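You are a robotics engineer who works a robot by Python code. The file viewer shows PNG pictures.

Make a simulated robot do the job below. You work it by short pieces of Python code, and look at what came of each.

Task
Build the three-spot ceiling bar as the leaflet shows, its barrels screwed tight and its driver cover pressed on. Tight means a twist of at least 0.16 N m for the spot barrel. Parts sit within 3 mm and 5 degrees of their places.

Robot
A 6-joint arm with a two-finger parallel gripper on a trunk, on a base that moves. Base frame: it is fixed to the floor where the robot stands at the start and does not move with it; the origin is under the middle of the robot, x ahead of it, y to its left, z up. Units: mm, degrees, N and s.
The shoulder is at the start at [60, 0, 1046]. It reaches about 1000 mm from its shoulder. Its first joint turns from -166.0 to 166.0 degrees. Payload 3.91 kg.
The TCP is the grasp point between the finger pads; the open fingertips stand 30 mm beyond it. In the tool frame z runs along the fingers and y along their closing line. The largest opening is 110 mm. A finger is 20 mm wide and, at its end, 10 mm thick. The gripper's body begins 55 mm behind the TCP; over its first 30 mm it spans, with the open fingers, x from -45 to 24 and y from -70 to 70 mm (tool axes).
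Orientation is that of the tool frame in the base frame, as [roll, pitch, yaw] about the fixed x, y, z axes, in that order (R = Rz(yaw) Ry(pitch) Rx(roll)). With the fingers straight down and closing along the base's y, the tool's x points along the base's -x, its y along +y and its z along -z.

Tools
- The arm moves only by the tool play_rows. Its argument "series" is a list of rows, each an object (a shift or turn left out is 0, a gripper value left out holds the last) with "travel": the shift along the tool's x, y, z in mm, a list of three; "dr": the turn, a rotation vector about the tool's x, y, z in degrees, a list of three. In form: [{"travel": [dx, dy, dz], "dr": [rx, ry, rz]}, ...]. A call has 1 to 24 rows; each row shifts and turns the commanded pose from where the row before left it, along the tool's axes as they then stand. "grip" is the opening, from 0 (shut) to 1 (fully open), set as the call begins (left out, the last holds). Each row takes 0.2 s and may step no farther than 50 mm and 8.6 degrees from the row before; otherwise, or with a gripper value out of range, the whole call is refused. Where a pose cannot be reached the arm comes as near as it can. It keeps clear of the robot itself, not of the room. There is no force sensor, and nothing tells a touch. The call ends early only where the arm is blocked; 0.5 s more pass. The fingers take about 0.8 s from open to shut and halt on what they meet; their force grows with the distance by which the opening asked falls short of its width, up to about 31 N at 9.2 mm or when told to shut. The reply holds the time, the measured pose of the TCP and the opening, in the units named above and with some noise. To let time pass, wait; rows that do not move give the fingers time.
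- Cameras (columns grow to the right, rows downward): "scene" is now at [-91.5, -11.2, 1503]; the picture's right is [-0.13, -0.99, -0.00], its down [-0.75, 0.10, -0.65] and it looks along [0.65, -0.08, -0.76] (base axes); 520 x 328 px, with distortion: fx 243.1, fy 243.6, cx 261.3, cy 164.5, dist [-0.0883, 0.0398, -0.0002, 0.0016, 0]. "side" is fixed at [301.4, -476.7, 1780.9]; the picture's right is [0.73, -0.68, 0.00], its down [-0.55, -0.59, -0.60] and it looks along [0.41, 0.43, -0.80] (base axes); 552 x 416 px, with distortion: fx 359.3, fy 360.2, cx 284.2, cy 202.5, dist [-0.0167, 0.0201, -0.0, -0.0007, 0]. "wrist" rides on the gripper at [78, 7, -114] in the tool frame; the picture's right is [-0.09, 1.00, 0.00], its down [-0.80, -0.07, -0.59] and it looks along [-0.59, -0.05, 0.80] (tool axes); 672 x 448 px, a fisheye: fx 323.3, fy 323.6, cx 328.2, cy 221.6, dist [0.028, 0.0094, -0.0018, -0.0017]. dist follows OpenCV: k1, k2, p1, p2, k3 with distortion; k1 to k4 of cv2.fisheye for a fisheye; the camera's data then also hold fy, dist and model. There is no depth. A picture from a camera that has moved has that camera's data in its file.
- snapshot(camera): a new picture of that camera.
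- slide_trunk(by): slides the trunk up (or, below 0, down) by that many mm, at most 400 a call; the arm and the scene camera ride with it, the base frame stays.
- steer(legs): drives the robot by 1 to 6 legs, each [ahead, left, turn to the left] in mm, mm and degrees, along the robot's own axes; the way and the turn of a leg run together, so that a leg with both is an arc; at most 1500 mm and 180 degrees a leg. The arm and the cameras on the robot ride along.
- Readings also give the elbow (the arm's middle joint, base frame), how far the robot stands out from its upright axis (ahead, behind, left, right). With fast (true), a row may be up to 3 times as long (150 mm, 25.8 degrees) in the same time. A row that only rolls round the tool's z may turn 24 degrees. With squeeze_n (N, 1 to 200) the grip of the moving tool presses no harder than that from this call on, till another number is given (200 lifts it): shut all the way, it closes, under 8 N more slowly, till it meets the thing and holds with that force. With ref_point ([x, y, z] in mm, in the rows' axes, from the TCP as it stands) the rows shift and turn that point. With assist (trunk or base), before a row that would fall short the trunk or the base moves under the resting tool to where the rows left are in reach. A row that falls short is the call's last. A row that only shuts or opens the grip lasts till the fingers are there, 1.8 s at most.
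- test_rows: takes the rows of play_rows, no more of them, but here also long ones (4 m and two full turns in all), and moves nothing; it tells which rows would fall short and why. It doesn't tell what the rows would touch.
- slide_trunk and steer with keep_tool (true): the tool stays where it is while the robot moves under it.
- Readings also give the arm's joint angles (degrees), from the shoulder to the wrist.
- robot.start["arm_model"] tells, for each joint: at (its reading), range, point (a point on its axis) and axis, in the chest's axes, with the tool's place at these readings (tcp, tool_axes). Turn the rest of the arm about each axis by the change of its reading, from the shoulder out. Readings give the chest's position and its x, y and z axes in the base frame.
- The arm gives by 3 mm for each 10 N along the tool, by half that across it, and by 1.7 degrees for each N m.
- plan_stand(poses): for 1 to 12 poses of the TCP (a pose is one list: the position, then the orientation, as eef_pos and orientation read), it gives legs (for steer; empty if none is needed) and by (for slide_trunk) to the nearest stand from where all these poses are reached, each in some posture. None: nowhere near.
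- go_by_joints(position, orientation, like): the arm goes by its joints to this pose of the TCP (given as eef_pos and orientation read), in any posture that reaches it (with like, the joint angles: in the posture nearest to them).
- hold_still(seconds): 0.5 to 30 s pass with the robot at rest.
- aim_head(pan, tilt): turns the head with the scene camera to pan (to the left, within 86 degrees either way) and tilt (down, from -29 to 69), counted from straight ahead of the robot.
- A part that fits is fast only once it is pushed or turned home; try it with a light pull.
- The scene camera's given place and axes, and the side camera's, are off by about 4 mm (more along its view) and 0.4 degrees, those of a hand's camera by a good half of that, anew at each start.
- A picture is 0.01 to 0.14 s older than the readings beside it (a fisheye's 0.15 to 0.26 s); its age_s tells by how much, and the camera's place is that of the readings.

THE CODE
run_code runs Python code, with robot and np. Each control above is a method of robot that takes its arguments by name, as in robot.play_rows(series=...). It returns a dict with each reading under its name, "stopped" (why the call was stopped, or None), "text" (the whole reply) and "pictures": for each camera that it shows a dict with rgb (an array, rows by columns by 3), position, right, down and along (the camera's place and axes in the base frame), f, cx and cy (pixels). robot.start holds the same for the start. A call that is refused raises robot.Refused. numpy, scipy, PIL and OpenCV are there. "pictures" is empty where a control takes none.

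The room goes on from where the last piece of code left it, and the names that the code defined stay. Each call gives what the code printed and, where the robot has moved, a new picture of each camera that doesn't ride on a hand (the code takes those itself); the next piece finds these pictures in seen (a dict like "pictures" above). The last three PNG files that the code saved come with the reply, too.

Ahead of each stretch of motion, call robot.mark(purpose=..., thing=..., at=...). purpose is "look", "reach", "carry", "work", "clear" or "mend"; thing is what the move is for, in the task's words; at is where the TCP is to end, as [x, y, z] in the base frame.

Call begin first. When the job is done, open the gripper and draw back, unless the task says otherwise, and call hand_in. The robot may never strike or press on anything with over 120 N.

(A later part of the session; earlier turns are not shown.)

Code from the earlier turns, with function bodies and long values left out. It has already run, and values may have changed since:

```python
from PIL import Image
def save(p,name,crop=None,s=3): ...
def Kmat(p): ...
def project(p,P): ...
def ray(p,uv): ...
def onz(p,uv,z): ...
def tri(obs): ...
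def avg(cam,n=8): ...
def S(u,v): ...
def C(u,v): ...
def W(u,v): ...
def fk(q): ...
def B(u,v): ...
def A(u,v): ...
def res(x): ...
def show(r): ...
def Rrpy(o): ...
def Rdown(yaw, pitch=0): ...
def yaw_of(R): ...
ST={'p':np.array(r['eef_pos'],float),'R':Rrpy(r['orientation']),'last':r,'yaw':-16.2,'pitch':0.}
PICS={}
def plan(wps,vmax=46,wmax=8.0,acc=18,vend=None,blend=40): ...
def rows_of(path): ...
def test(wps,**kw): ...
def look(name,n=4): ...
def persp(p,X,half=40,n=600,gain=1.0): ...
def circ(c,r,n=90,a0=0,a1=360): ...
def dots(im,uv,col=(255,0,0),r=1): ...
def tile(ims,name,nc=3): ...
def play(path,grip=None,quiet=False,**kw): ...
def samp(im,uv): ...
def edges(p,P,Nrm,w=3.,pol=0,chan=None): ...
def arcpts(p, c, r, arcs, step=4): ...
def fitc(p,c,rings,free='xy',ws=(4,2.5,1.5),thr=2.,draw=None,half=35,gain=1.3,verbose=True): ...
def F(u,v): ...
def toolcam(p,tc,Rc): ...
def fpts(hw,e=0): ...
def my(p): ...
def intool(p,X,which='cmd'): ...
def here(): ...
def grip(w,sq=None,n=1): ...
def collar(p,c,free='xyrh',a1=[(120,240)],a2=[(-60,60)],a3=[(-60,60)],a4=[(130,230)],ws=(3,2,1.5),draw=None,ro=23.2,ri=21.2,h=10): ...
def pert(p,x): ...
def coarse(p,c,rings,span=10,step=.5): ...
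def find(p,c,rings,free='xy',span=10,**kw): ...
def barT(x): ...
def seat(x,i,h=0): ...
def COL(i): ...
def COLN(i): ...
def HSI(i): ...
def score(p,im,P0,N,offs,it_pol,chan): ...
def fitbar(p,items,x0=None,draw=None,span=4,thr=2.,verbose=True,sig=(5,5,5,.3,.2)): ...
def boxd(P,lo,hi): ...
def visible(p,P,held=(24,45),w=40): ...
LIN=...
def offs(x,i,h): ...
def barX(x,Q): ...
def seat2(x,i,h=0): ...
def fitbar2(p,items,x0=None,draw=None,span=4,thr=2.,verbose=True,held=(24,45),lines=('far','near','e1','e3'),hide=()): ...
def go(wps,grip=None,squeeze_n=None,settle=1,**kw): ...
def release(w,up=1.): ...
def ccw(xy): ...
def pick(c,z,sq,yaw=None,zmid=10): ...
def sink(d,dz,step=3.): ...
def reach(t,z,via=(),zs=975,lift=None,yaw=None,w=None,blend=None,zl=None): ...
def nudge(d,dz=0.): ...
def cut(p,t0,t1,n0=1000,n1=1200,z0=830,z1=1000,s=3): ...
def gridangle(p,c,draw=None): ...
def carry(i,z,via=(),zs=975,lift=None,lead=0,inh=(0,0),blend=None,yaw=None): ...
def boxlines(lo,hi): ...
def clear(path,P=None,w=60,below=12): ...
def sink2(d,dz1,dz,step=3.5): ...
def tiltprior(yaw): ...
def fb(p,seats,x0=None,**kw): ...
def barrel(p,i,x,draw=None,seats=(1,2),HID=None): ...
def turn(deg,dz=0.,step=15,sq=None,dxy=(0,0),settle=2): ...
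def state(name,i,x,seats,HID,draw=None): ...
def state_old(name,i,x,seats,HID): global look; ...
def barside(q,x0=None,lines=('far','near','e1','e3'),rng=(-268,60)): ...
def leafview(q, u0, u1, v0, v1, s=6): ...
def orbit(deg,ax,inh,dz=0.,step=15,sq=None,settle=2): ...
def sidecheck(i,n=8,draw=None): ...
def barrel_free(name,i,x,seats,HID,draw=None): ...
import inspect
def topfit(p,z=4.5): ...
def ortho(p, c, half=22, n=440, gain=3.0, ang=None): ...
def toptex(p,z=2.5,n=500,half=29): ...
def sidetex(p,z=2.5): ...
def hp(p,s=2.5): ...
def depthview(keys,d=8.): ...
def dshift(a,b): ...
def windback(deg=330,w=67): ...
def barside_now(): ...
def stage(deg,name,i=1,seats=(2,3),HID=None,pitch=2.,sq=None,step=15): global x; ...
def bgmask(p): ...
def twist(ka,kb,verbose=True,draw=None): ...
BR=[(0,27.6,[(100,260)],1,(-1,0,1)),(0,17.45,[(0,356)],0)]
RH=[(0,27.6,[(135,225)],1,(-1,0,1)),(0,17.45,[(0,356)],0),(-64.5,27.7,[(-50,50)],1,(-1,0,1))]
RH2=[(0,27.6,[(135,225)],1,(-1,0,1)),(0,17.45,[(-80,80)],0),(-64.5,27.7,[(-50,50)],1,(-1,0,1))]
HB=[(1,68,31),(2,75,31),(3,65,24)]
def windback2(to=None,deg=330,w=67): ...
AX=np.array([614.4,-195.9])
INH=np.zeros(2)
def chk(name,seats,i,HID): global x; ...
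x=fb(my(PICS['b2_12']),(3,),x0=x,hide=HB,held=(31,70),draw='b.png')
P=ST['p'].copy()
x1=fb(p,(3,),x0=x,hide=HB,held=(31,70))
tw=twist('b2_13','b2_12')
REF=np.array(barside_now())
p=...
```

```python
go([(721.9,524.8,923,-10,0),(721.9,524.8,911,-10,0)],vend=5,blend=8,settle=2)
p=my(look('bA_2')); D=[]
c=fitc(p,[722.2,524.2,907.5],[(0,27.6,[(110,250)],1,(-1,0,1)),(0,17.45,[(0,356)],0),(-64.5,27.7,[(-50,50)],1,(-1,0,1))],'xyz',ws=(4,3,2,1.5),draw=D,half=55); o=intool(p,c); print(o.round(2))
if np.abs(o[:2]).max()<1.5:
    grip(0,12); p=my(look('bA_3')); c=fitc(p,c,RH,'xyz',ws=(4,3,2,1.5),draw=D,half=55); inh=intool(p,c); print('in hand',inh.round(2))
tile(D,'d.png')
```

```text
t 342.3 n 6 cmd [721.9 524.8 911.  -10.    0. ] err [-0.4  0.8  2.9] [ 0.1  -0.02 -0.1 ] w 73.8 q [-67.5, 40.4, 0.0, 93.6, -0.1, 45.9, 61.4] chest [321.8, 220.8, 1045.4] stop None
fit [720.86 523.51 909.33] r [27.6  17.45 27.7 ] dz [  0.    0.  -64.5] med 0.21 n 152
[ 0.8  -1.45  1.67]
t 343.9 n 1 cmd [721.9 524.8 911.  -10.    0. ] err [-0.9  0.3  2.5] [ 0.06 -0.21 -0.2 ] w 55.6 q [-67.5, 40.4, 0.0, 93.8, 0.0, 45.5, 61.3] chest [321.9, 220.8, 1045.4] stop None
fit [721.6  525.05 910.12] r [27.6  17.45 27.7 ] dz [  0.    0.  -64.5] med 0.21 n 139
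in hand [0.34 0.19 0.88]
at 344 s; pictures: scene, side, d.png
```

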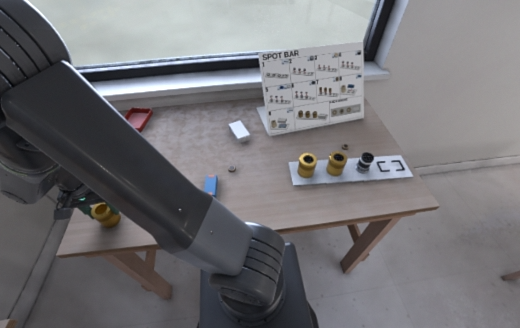

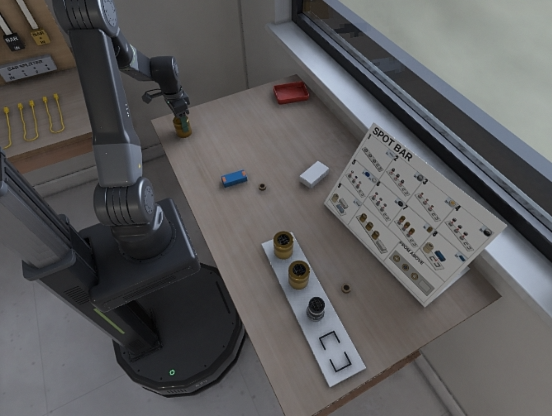

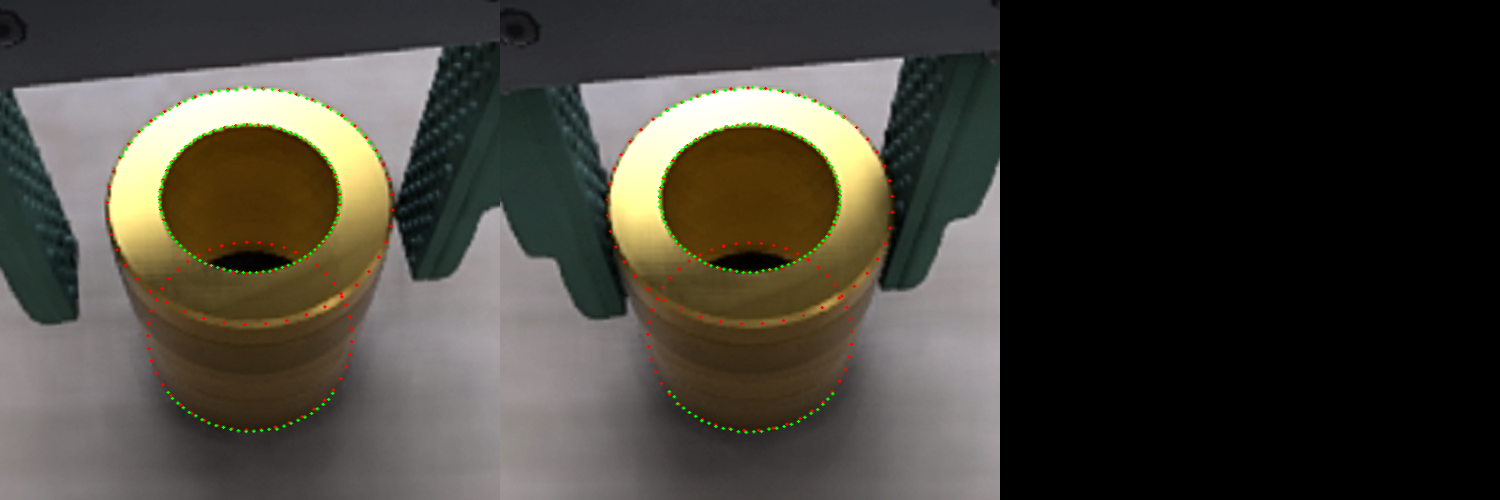

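```python
t=np.array([582.6,-290.0])-(Rdown(104)@np.r_[.35,.1,0])[:2]
robot.mark(purpose='carry',thing='spot barrel 3',at=[582.5,-290,923])
P=ST['p'].copy()
wp=[(P[0],P[1],1005,-6,0),(t[0],t[1],1010,102,0),(t[0],t[1],988,104,0)]
pa=plan(wp,blend=[45,20],vmax=49,wmax=8.3,vend=10); print(len(pa),clear(pa))
go(wp,blend=[45,20],vend=10,settle=2)
p=my(look('b3_1')); save(p['rgb'][::-1,::-1],'w.png',s=2)
D=[]
x0=x.copy(); x0[:4]=[614.6,-194.5,852.2,18.8]
x=fb(p,(3,),x0=x0,hide=[(1,68,31),(2,68,31)],held=(31,70),draw='b.png')
c=fitc(p,ST['p']+ST['R']@[.35,0,1.],RH2,'xy',ws=(3,2,1.5),draw=D,half=55); print('in hand',intool(p,c).round(2)); offs(x,3,c-[0,0,64.5]); tile(D,'d.png')
```

```text
22 (np.float64(213.6), 'fing', array([ 583., -290.,  988.]))
t 349.5 n 24 cmd [ 582.6 -289.6  988.   104.     0. ] err [-0.4  0.2  3.8] [ 0.22 -0.05  0.3 ] w 55.6 q [44.3, 39.2, 0.0, 78.9, 0.3, 62.0, -164.8] chest [322.5, 216.8, 1045.9] stop None
bar [615.05, -193.82, 850.23, 19.04, -0.31, -0.38] res [((3, 0, 23.2), -0.0, 25), ('far', -0.01, 38), ('near', 0.01, 33)]
fit [ 582.76 -290.21  987.  ] r [27.6  17.45 27.7 ] dz [  0.    0.  -64.5] med 0.24 n 65
in hand [ 0.6 -0.   1. ]
offset [-0.66  2.38] height over bar 71.73
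at 350 s; pictures: scene, side, w.png, b.png, d.png
```

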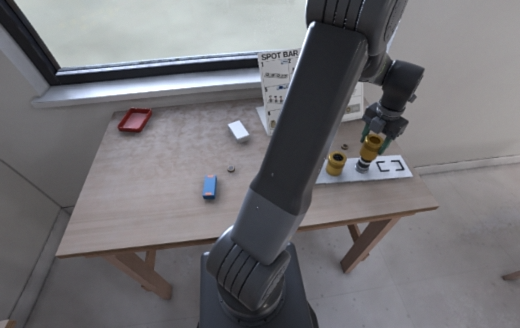

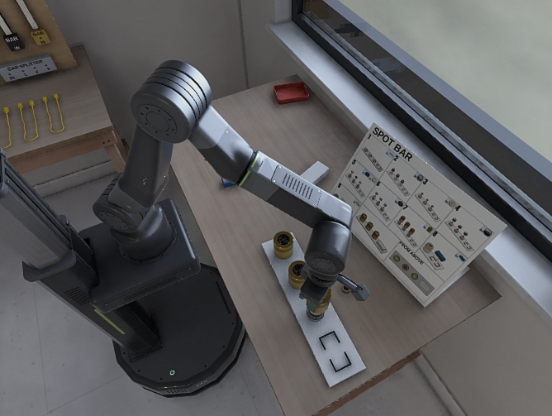

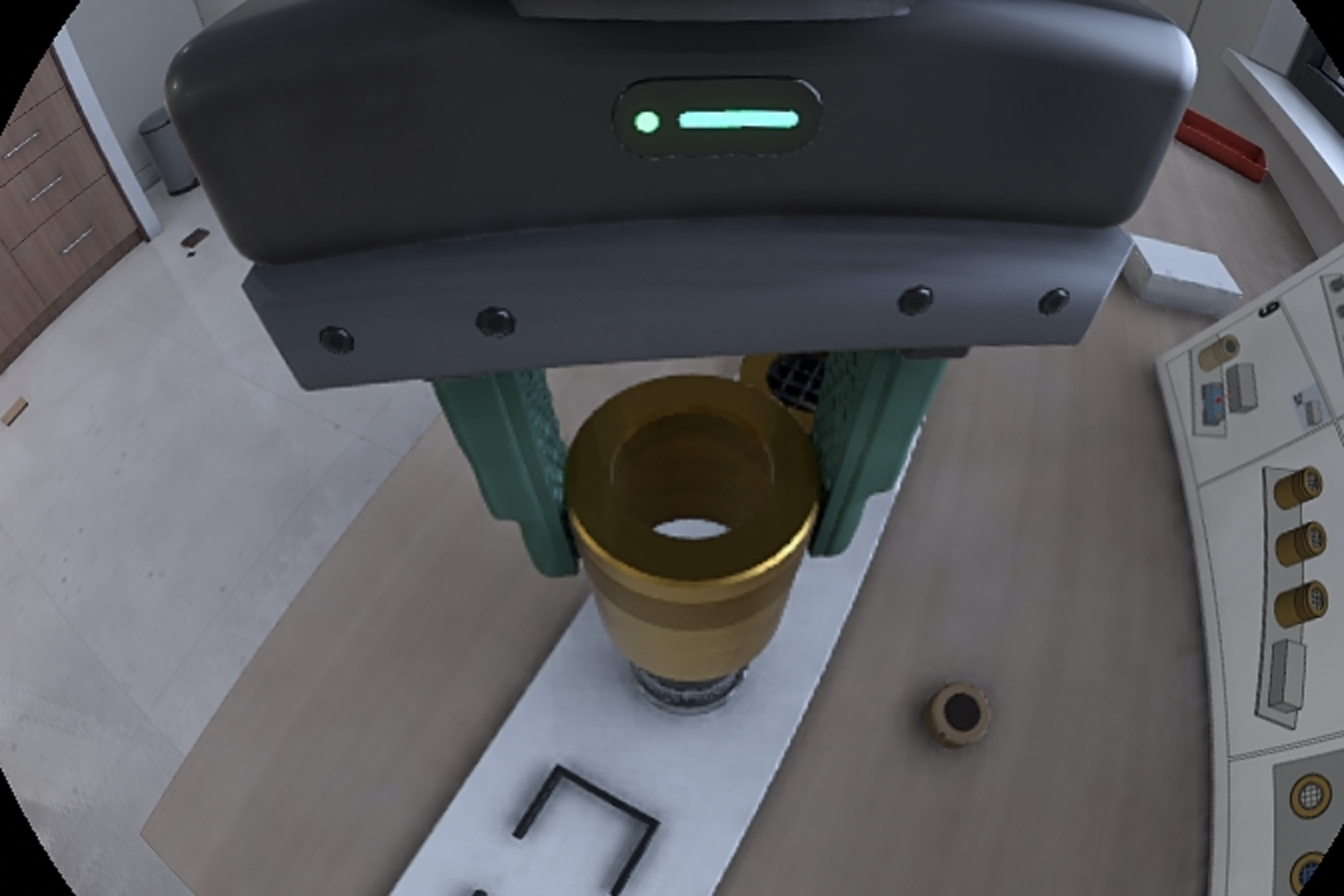

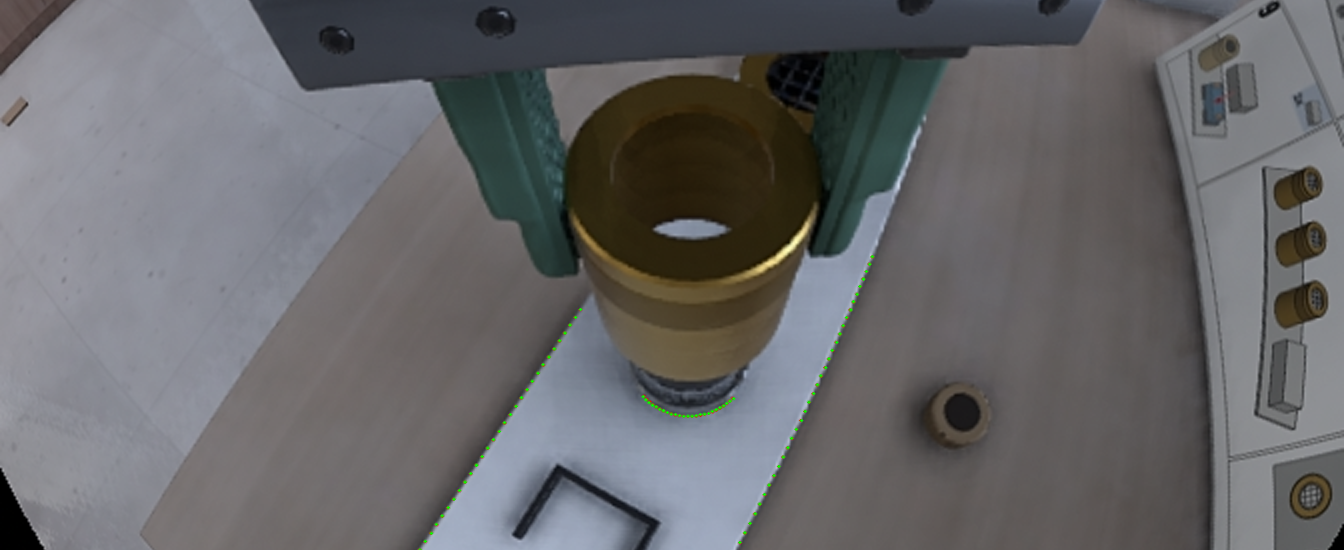

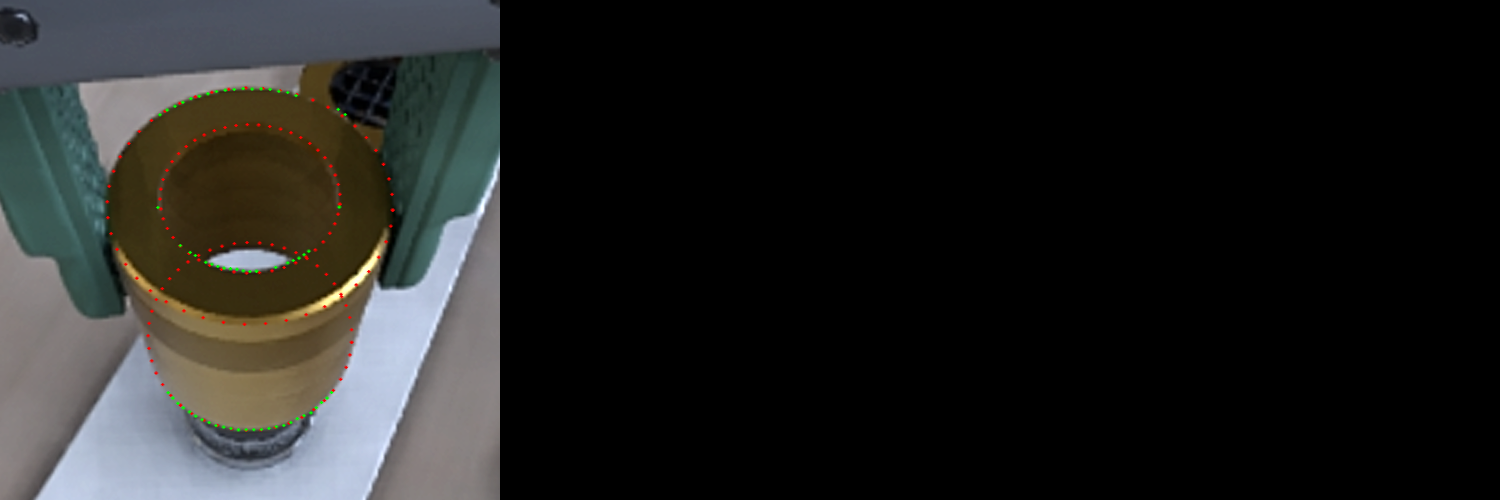

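```python
P=ST['p'].copy(); d=np.array([-.6,1.2])
pa=[np.r_[P[:2]+d*f,P[2]-z,104,0] for f,z in ((.7,2),(1,5),(1,11),(1,20),(1,31),(1,41),(1,48),(1,50),(1,50),(1,50))]
play(pa)
p=my(look('b3_2')); D=[]
HB=[(1,68,31),(2,68,31),(3,75,31)]
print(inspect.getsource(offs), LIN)
x3=fb(p,(3,),x0=x,hide=[(1,68,31),(2,68,31)],held=(31,70),draw='b.png')
c=fitc(p,ST['p']+ST['R']@[.5,0,1.],RH2,'xy',ws=(3,2,1.5),draw=D,half=55); print('in hand',intool(p,c).round(2)); offs(x3,3,c-[0,0,64.5]); 
save(p['rgb'][::-1,::-1],'w.png',s=2)
```

```text
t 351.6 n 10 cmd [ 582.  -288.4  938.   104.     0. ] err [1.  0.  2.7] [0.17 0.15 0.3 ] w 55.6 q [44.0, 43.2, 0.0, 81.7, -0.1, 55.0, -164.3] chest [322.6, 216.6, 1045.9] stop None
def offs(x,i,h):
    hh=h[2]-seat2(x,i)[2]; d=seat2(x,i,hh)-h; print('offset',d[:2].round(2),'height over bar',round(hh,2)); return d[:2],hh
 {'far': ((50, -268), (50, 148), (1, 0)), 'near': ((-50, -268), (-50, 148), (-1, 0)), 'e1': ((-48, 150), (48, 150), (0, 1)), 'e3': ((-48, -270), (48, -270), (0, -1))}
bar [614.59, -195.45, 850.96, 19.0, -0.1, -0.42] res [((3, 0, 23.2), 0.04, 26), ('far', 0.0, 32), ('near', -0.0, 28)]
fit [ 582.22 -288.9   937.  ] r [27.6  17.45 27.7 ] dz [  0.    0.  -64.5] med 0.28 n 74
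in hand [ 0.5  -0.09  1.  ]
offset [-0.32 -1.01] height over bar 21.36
at 352 s; pictures: scene, side, b.png, w.png
```

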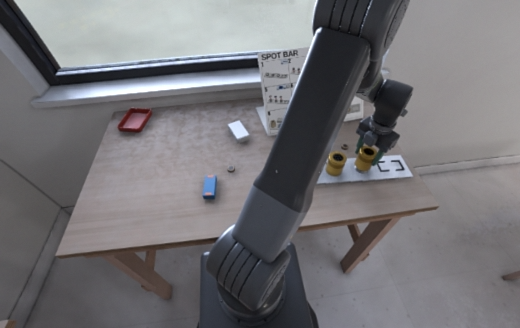

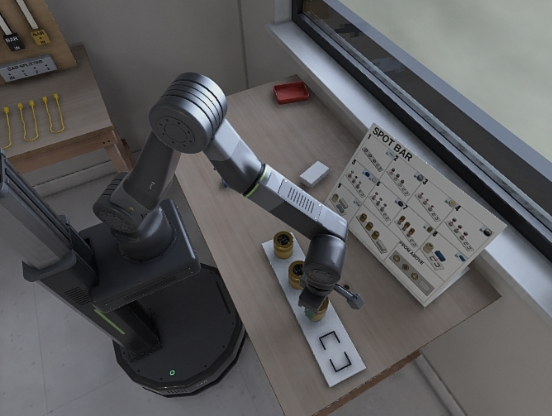

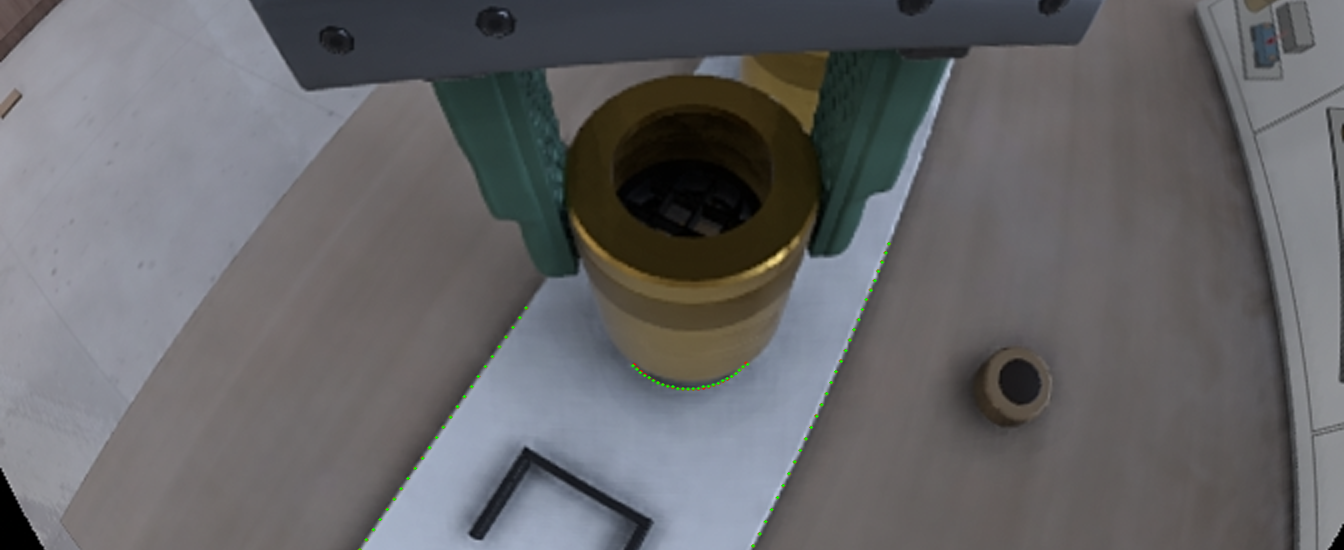

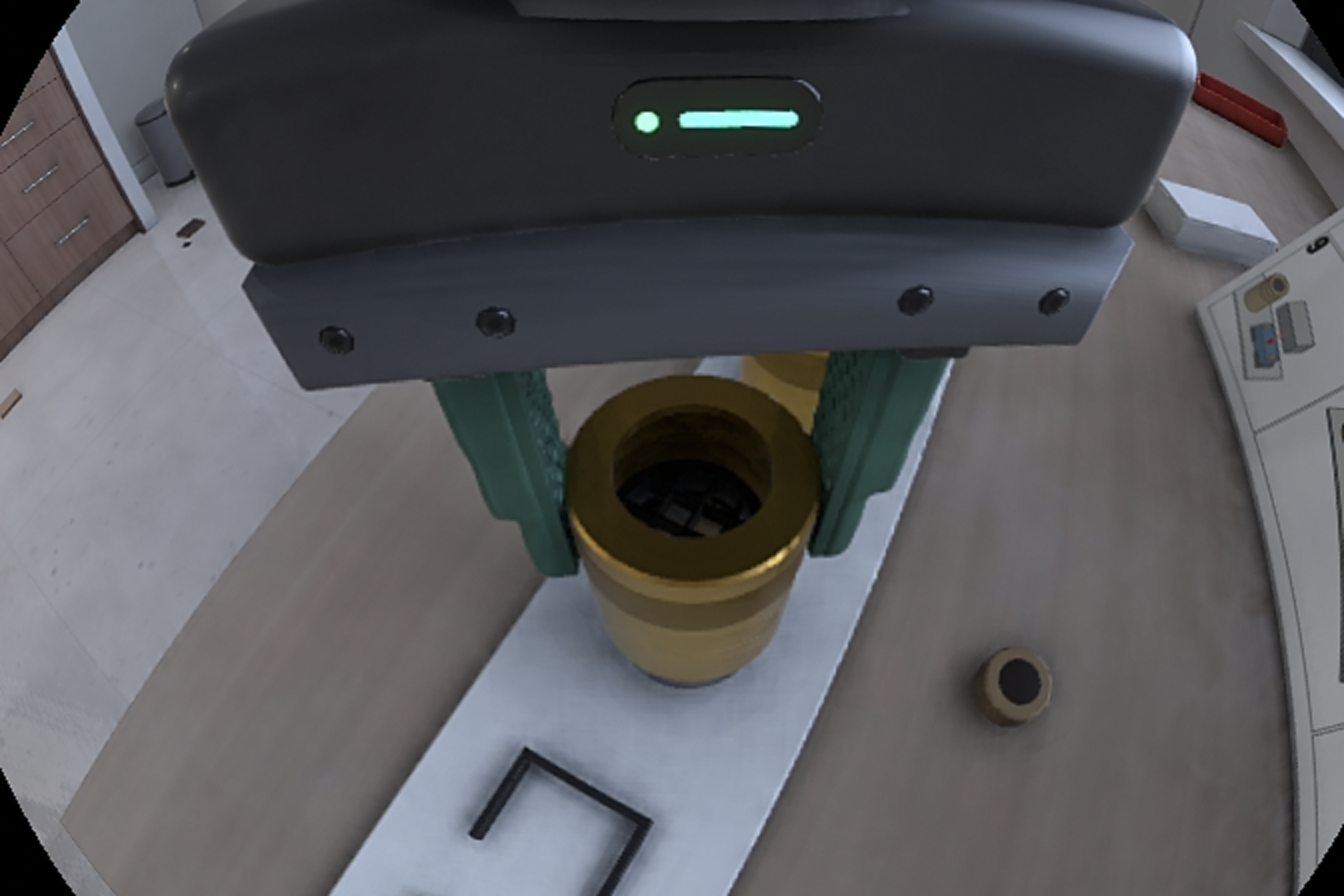

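```python
x=x3
P=ST['p'].copy(); d=np.array([-.2,-.6])
pa=[np.r_[P[:2]+d*f,P[2]-z,104,0] for f,z in ((.6,3),(1,7),(1,10.5),(1,13),(1,14.4),(1,14.9),(1,14.9),(1,14.9))]
play(pa)
p=my(look('b3_3')); D=[]
x3=fb(p,(),x0=x,hide=HB,held=(31,70),draw='b.png')
c=fitc(p,ST['p']+ST['R']@[.5,0,1.],RH2,'xy',ws=(3,2,1.5),draw=D,half=55); print('in hand',intool(p,c).round(2)); offs(x3,3,c-[0,0,64.5])
Image.fromarray(np.hstack(depthview([('b2_3',3.2),('b3_3',1.)]))).save('d.png')
```

```text
t 353.3 n 8 cmd [ 581.8 -289.   923.1  104.     0. ] err [-0.2  2.1  4.9] [0.07 0.12 0.3 ] w 55.6 q [44.1, 44.5, 0.0, 82.0, -0.1, 53.6, -164.4] chest [322.4, 216.9, 1046.0] stop None
bar [614.84, -195.54, 848.3, 19.0, -0.1, -0.35] res [('far', 0.01, 30), ('near', 0.0, 28)]
fit [ 581.67 -289.5   922.1 ] r [27.6  17.45 27.7 ] dz [  0.    0.  -64.5] med 0.39 n 84
in hand [0.41 0.25 1.  ]
offset [ 0.56 -0.56] height over bar 9.12
b2_3 [0.71 0.22 3.2 ] to camera (right,up) [0.82 0.58]
b3_3 [0.33 0.29 1.  ] to camera (right,up) [0.9  0.44]
at 353 s; pictures: scene, side, b.png, d.png
```

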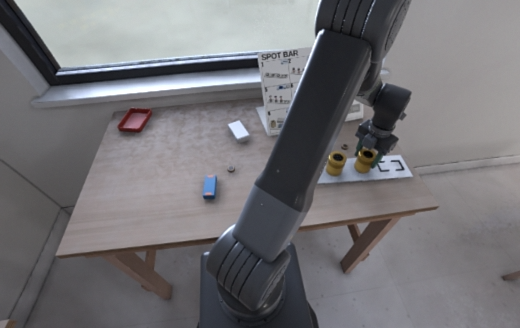

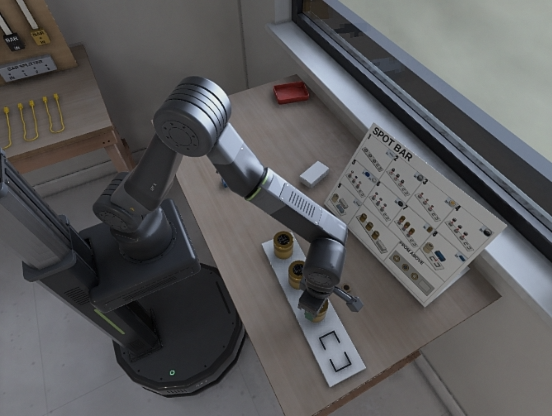

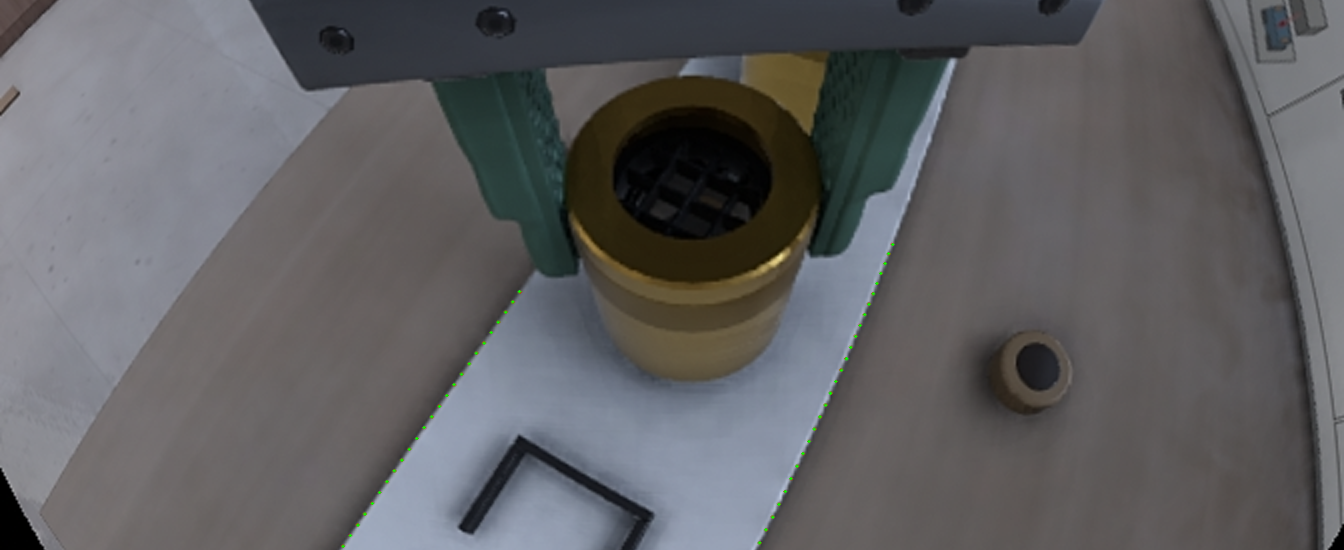

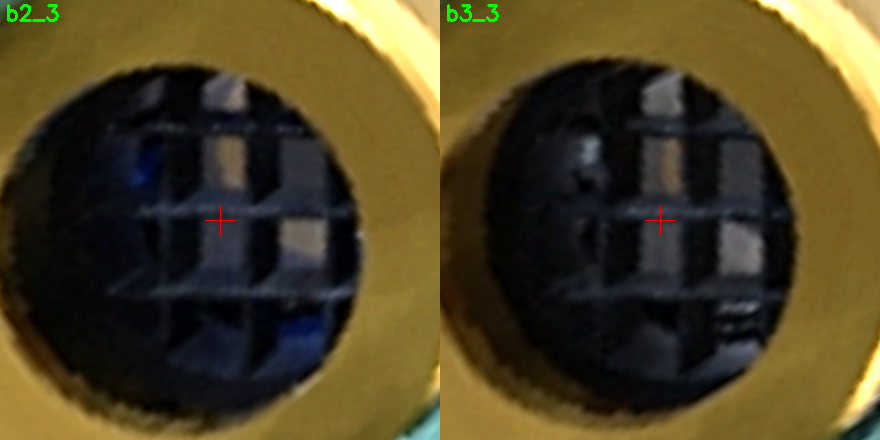

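```python
robot.mark(purpose='work',thing='spot barrel 3',at=[582,-290,918])
REF=np.array(barside_now()); print(REF)
INH=np.array([.4,.1]); AX=(ST['p']+ST['R']@np.r_[INH,0])[:2]+[.3,-.3]
orbit(330,AX,INH,dz=-.9,step=17,sq=10)
p=chk('b3_4',(),3,HB); offs(x,3,ST['p']+ST['R']@[.4,0,1.]-[0,0,64.5])
INH=np.zeros(2)
windback2(AX); grip(0,5)
chk('b3_5',(),3,HB); dshift(('b3_3',1.),('b3_5',1.5))
Image.fromarray(np.hstack(depthview([('b3_3',1.),('b3_4',1.),('b3_5',1.5)]))).save('d.png')
```

```text
[ 614.02 -196.52   18.54]
t 358.0 n 23 cmd [ 581.9 -289.4  922.2 -226.     0. ] err [-0.4  1.6  3.3] [0.07 0.07 0.2 ] w 55.9 q [44.2, 44.6, 0.0, 82.0, -0.1, 53.3, 165.5] chest [322.2, 216.6, 1045.9] stop None
    b3_4 wrist bar [ 616.35 -195.94  850.85   19.67    0.27   -0.43] axis in tool [ 0.81  0.34 16.83] top in tool [0.06 0.22 1.5 ] side d [0.06 0.01 0.02]
offset [ 0.46 -0.44] height over bar 6.33
t 362.3 n 17 cmd [ 582.1 -289.7  922.2  104.     0. ] err [-0.1  2.   2.8] [ 0.32 -0.02  0.2 ] w 66.8 q [44.2, 44.7, 0.0, 81.9, 0.2, 53.4, -164.8] chest [322.4, 216.7, 1045.9] stop None
t 364.7 n 1 cmd [ 582.1 -289.7  922.2  104.     0. ] err [0.1 1.6 3.5] [ 0.19  0.05 -0.  ] w 56.0 q [44.2, 44.7, 0.0, 82.1, 0.1, 53.2, -164.6] chest [322.6, 216.5, 1045.9] stop None
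    b3_5 wrist bar [ 615.19 -195.54  850.55   18.94   -0.16   -0.35] axis in tool [ 0.21 -0.31 16.38] top in tool [-0.42  0.06  1.5 ] side d [0.12 0.03 0.03]
b3_3 -> b3_5 corr 0.75 shift [-1.1 -0.8] sunk 2.04 across 0.23
b3_3 [0.33 0.29 1.  ] to camera (right,up) [0.9  0.44]
b3_4 [0.3  0.24 1.  ] to camera (right,up) [0.55 0.83]
b3_5 [-0.42  0.06  1.5 ] to camera (right,up) [0.9  0.44]
at 365 s; pictures: scene, side, d.png
```

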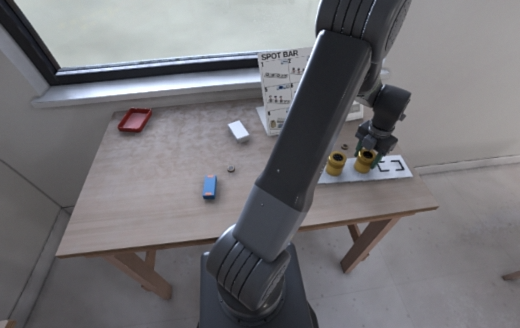

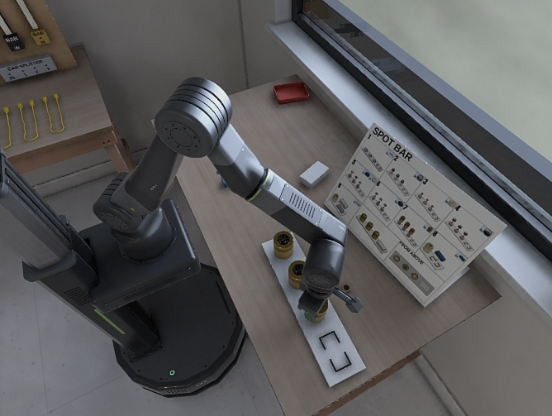

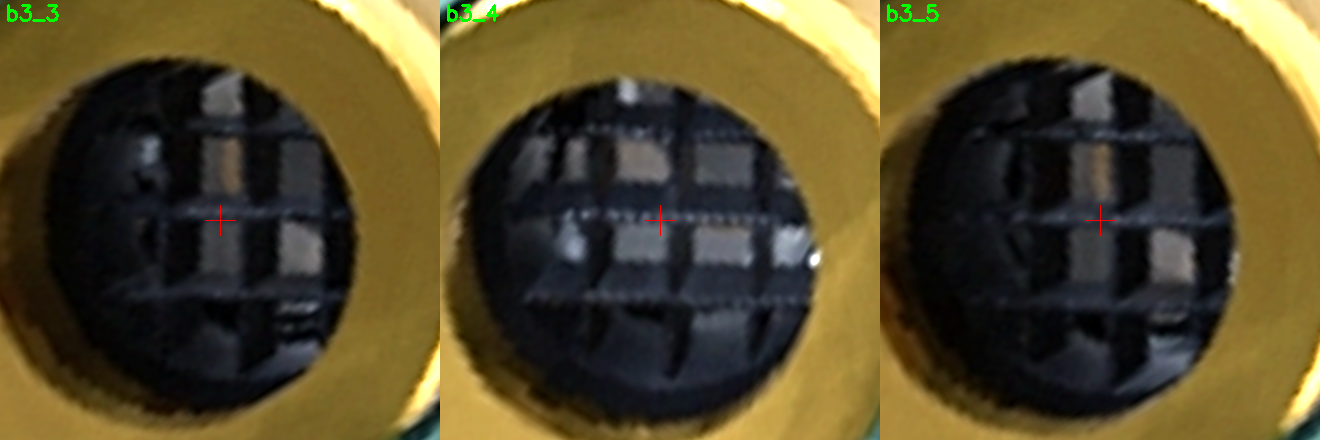

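```python
orbit(330,AX,INH,dz=-1.8,step=17)
chk('b3_6',(),3,HB); dshift(('b3_4',1.),('b3_6',1.))
windback2(); grip(0,5)
orbit(330,AX,INH,dz=-1.8,step=17)
chk('b3_7',(),3,HB); dshift(('b3_6',1.),('b3_7',1.)); twist('b3_6','b3_7')
windback2(); grip(0,5)
chk('b3_8',(),3,HB); dshift(('b3_3',1.),('b3_8',1.))
orbit(150,AX,INH,dz=-.8,step=17)
chk('b3_9',(),3,HB)
Image.fromarray(np.hstack(depthview([('b3_6',1.),('b3_7',1.),('b3_8',1.),('b3_9',1.)]))).save('d.png')
```

```text
t 369.4 n 23 cmd [ 582.1 -289.7  920.4 -226.     0. ] err [ 0.8 -0.2  3.4] [-0.07 -0.07 -0.3 ] w 56.0 q [44.2, 44.9, 0.0, 82.1, 0.0, 53.0, 165.8] chest [322.1, 216.9, 1045.4] stop None
    b3_6 wrist bar [ 615.25 -195.21  851.16   19.36    0.04   -0.4 ] axis in tool [-0.47  0.08 14.31] top in tool [-1.56  0.18  1.5 ] side d [0.08 0.01 0.02]
b3_4 -> b3_6 corr 0.6 shift [-0.7 -1.4] sunk 2.34 across 0.19
t 373.5 n 17 cmd [ 582.1 -289.7  920.4  104.     0. ] err [1.7 0.7 2.8] [0.17 0.15 0.3 ] w 67.0 q [44.1, 44.9, 0.0, 81.9, 0.0, 53.2, -164.6] chest [322.2, 217.3, 1045.4] stop None
t 375.7 n 1 cmd [ 582.1 -289.7  920.4  104.     0. ] err [0.3 0.4 3.5] [ 0.  -0.   0.3] w 56.0 q [44.2, 44.8, 0.0, 82.1, -0.1, 53.0, -164.6] chest [322.1, 217.3, 1045.5] stop None
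t 380.4 n 23 cmd [ 582.1 -289.7  918.6 -226.     0. ] err [-0.1  1.4  3.3] [ 0.14  0.14 -0.2 ] w 56.0 q [44.1, 45.1, 0.0, 81.9, -0.1, 53.1, 165.9] chest [322.1, 216.9, 1045.4] stop None
    b3_7 wrist bar [ 614.73 -195.04  850.51   19.17    0.04   -0.37] axis in tool [-0.64  0.17 13.16] top in tool [-1.7   0.24  1.5 ] side d [-0.02  0.03  0.  ]
b3_6 -> b3_7 corr 0.59 shift [-0.6 -0.8] sunk 1.5 across -0.06
b3_6 -> b3_7 extra lag deg -0.18 shift [-0.04 -0.02] scale -0.0032 rms 0.0064 of 0.0704
t 384.7 n 17 cmd [ 582.1 -289.7  918.6  104.     0. ] err [ 0.2 -0.1  2.8] [0.36 0.19 0.1 ] w 67.0 q [44.1, 45.2, 0.0, 81.8, 0.0, 53.3, -164.4] chest [322.2, 217.4, 1045.4] stop None
t 386.5 n 1 cmd [ 582.1 -289.7  918.6  104.     0. ] err [-1.   1.1  2.8] [0.17 0.15 0.  ] w 55.9 q [44.1, 45.1, 0.0, 82.1, -0.1, 53.0, -164.4] chest [322.0, 217.3, 1045.4] stop None
    b3_8 wrist bar [ 615.37 -195.25  849.99   18.92   -0.25   -0.35] axis in tool [-0.09 -0.63 13.18] top in tool [-0.53  0.18  1.5 ] side d [0.05 0.05 0.02]
b3_3 -> b3_8 corr 0.67 shift [-3.3 -2.2] sunk 5.99 across 0.51
t 389.2 n 12 cmd [ 582.1 -289.7  917.8  -46.     0. ] err [-0.4  1.7  3. ] [0.36 0.21 0.3 ] w 55.9 q [44.1, 45.2, 0.0, 82.0, -0.2, 53.0, -14.5] chest [322.0, 216.8, 1045.4] stop None
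    b3_9 wrist bar [ 615.02 -195.49  851.96   19.12   -0.07    0.59] axis in tool [-0.75  0.27 10.73] top in tool [-1.66  0.17  1.5 ] side d [-0.03  0.21  0.12]
b3_6 [-1.21  0.24  1.  ] to camera (right,up) [0.55 0.83]
b3_7 [-1.49  0.27  1.  ] to camera (right,up) [0.55 0.83]
b3_8 [-0.27  0.21  1.  ] to camera (right,up) [0.9  0.44]
b3_9 [-1.32  0.2   1.  ] to camera (right,up) [-0.55 -0.83]
at 389 s; pictures: scene, side, d.png
```

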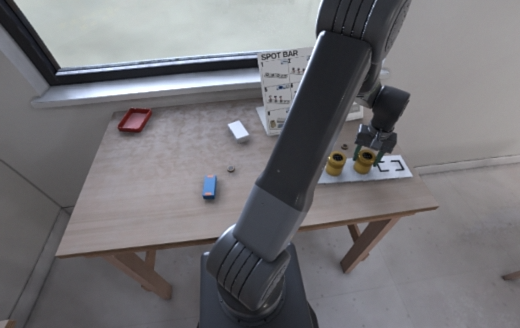

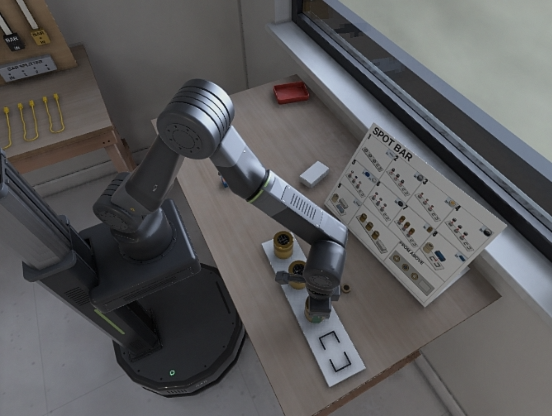

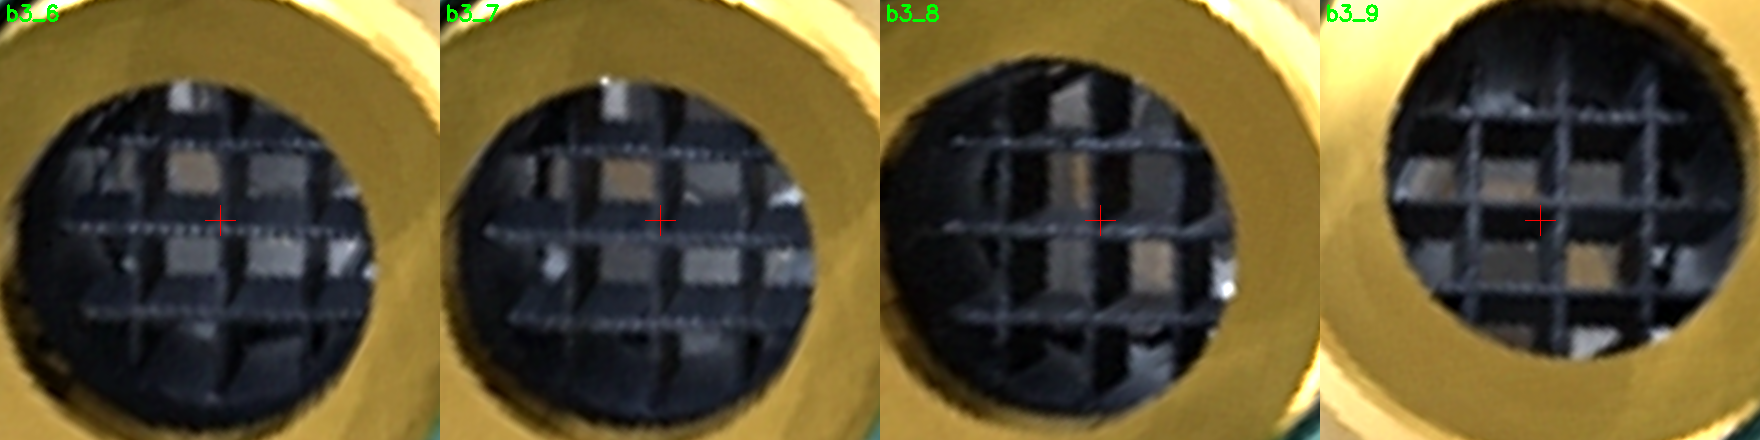

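```python
orbit(85,AX,INH,dz=-.3,step=15)
chk('b3_10',(),3,HB)
x=fb(my(PICS['b3_10']),(),x0=x,hide=HB,held=(31,70),draw='b.png')
Image.fromarray(np.hstack(depthview([('b3_9',1.),('b3_10',1.)]))).save('d.png')
```

```text
t 391.6 n 9 cmd [ 582.1 -289.7  917.5 -131.     0. ] err [0.6 1.  2.5] [ 0.23 -0.2   0.2 ] w 55.5 q [44.2, 45.1, 0.0, 82.1, 0.3, 52.8, 70.1] chest [321.7, 217.1, 1046.2] stop None
    b3_10 wrist bar [ 614.31 -195.23  850.91   19.28    0.34    0.16] axis in tool [-0.69 -0.43 12.19] top in tool [-3.1   0.08  1.5 ] side d [0.16 0.58 0.23]
bar [614.33, -195.24, 850.92, 19.29, 0.34, 0.16] res [('far', -0.02, 25), ('near', -0.0, 14)]
b3_9 [-1.32  0.2   1.  ] to camera (right,up) [-0.55 -0.83]
b3_10 [-2.74  0.15  1.  ] to camera (right,up) [-0.88  0.48]
at 392 s; pictures: scene, side, b.png, d.png
```

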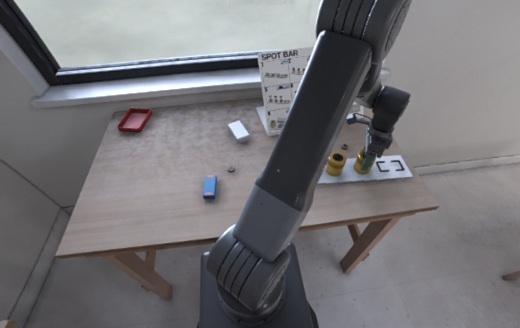

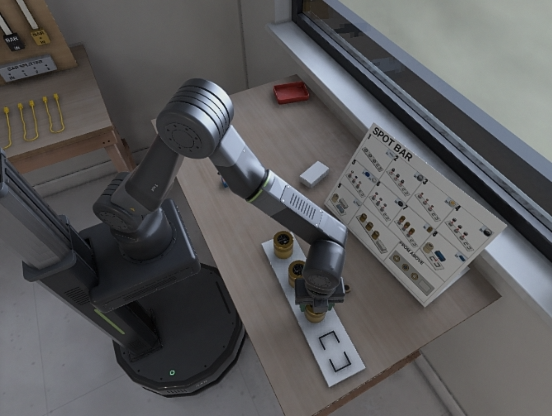

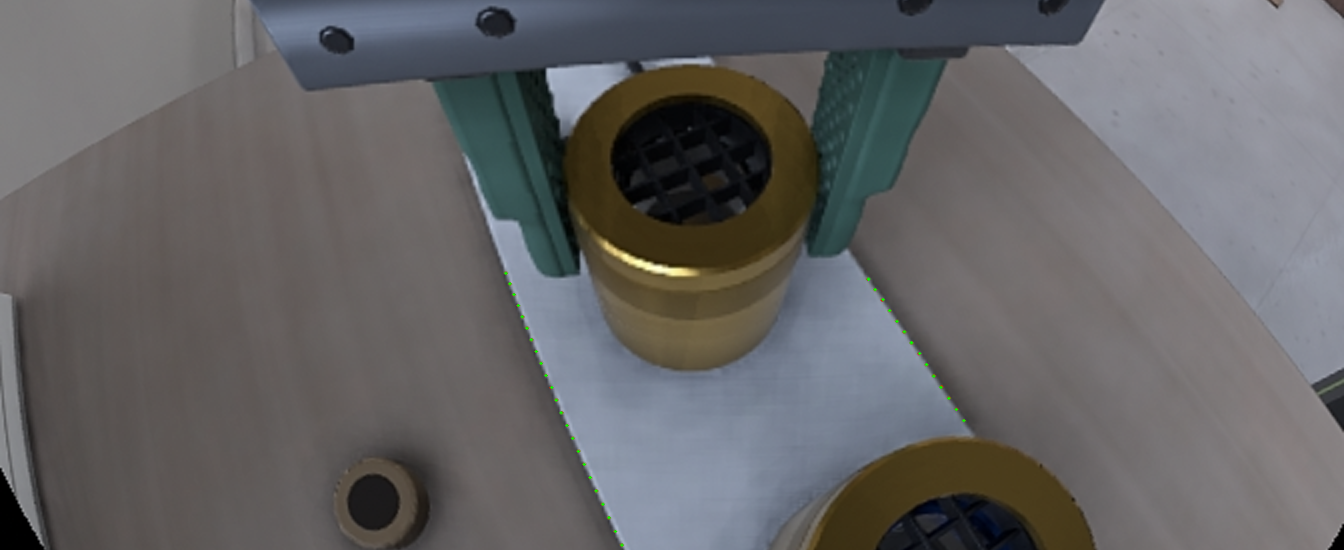

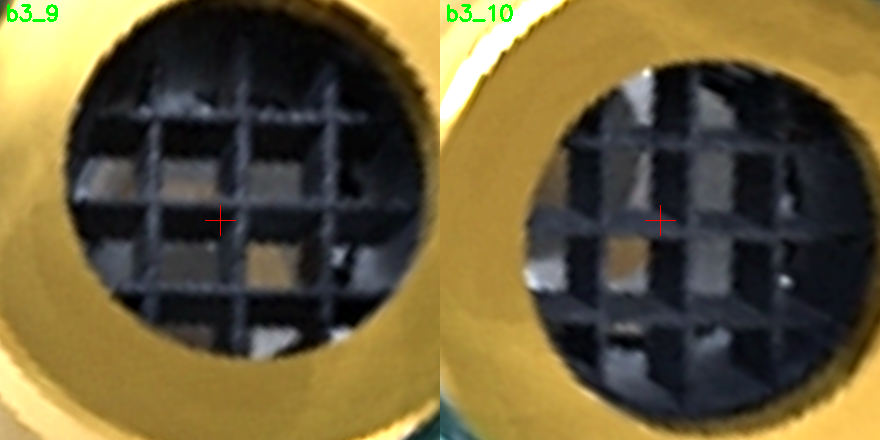

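```python
orbit(20,AX,INH,dz=0,step=8,sq=7)
chk('b3_11',(),3,HB); print(ST['last']['gripper_width'])
```

```text
t 393.1 n 6 cmd [ 582.1 -289.7  917.5 -151.     0. ] err [0.7 0.5 2.2] [ 0.05 -0.09 -0.  ] w 54.3 q [44.1, 45.1, 0.0, 82.2, 0.0, 52.6, 90.8] chest [321.9, 216.8, 1046.1] stop None
    b3_11 wrist bar [ 613.56 -194.98  851.72   18.86    0.32   -0.02] axis in tool [-0.94 -0.36 11.33] top in tool [-3.07  0.1   1.5 ] side d [0.16 0.57 0.23]
54.3
at 393 s; pictures: scene, side
```

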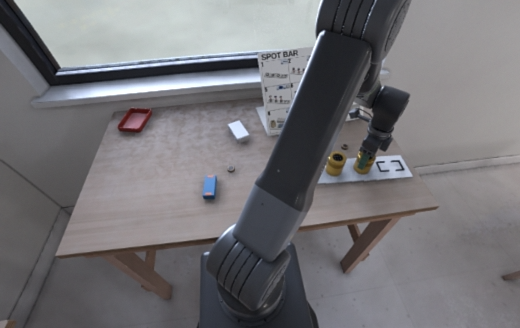

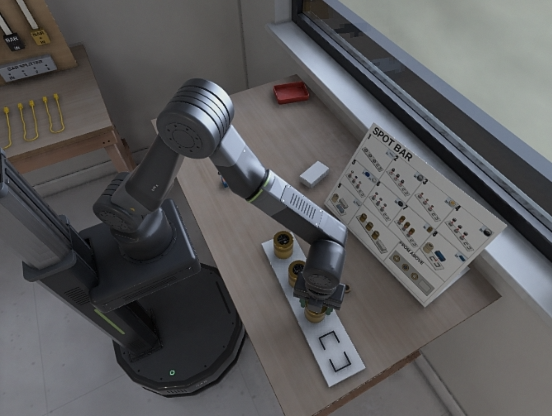

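```python
orbit(30,AX,INH,dz=0,step=10)
chk('b3_12',(),3,HB); print(ST['last']['gripper_width'])
x=fb(my(PICS['b3_12']),(),x0=x,hide=HB,held=(31,70),draw='b.png')
Image.fromarray(np.hstack(depthview([('b3_10',0.),('b3_11',0.),('b3_12',0.)]))).save('d.png')
```

```text
t 394.6 n 6 cmd [ 582.1 -289.7  917.5 -181.     0. ] err [0.5 1.8 3.4] [ 0.1 -0.2 -0.2] w 54.3 q [44.2, 45.1, 0.0, 82.1, 0.2, 52.6, 120.6] chest [321.7, 216.9, 1046.1] stop None
    b3_12 wrist bar [ 613.67 -194.79  851.89   18.76    0.25   -0.21] axis in tool [-0.88 -0.1  11.05] top in tool [-2.27  0.1   1.5 ] side d [-0.04  0.59  0.23]
54.3
bar [613.66, -194.8, 851.88, 18.77, 0.25, -0.21] res [('far', 0.0, 96), ('near', 0.08, 9), ('e3', -0.0, 17)]
b3_10 [-2.17  0.25  0.  ] to camera (right,up) [-0.88  0.48]
b3_11 [-2.12  0.23  0.  ] to camera (right,up) [-0.66  0.75]
b3_12 [-1.4   0.25  0.  ] to camera (right,up) [-0.2   0.98]
at 395 s; pictures: scene, side, b.png, d.png
```

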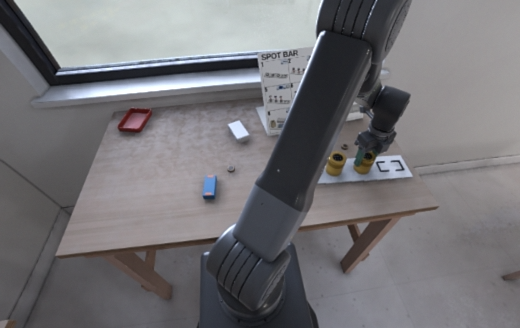

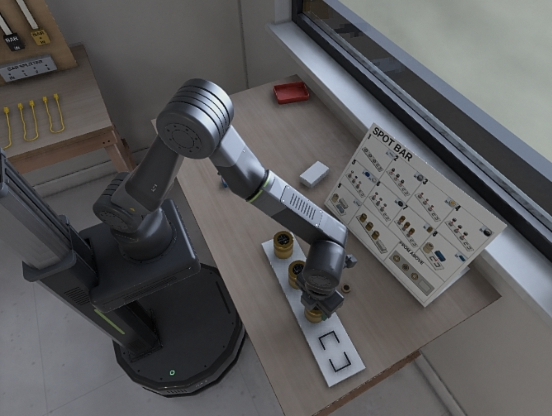

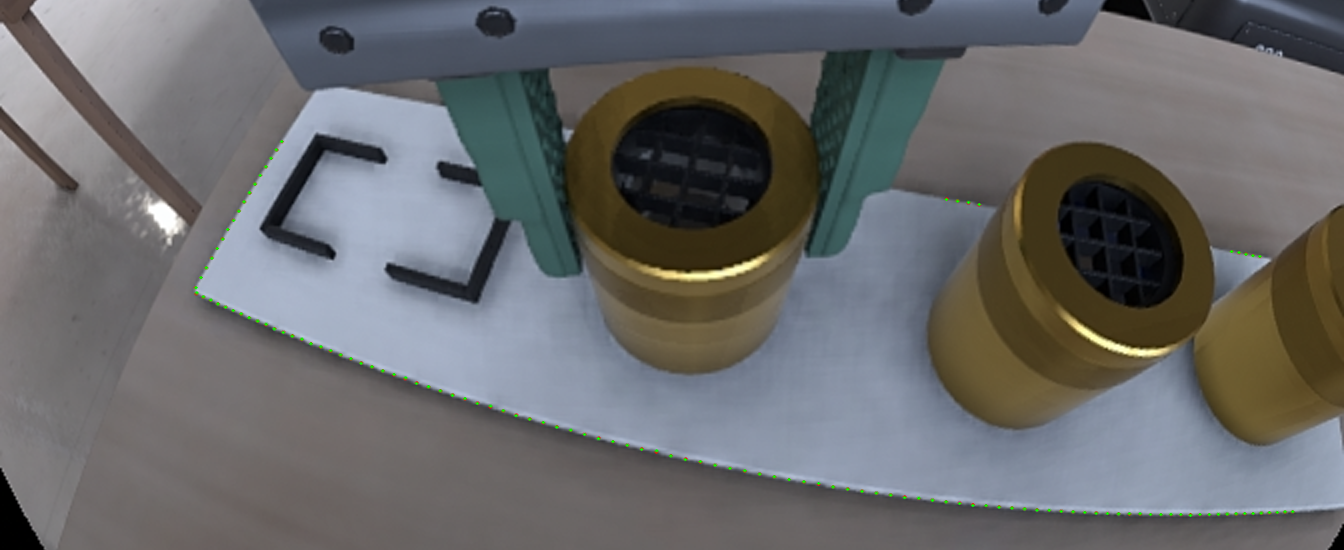

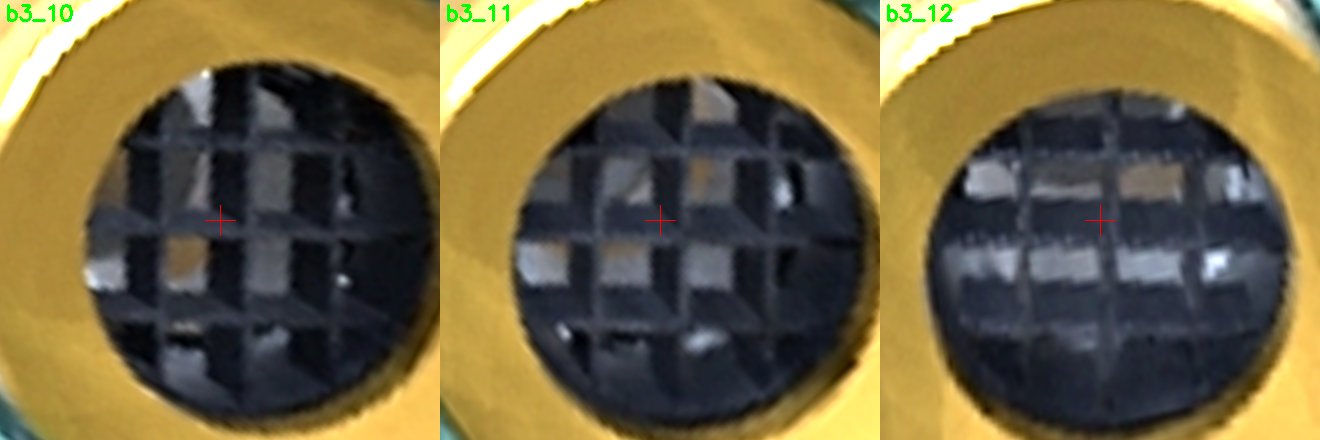

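```python
orbit(9,AX,INH,dz=0,step=4.5)
chk('b3_13',(),3,HB); print(ST['last']['gripper_width']); twist('b3_12','b3_13')
```

```text
t 395.5 n 4 cmd [ 582.1 -289.7  917.5 -190.     0. ] err [1.3 0.8 3.1] [ 0.08 -0.12  0.8 ] w 55.3 q [44.2, 45.1, 0.0, 82.1, 0.2, 52.5, 128.7] chest [321.7, 216.9, 1046.2] stop None
    b3_13 wrist bar [ 614.59 -195.01  852.2    19.77    0.28   -0.17] axis in tool [-1.63 -0.15 10.79] top in tool [-3.2   0.16  1.5 ] side d [0.01 0.58 0.24]
55.3
b3_12 -> b3_13 extra lag deg 0.947 shift [-0.72  0.5 ] scale 0.0006 rms 0.0415 of 0.0916
at 396 s; pictures: scene, side
```

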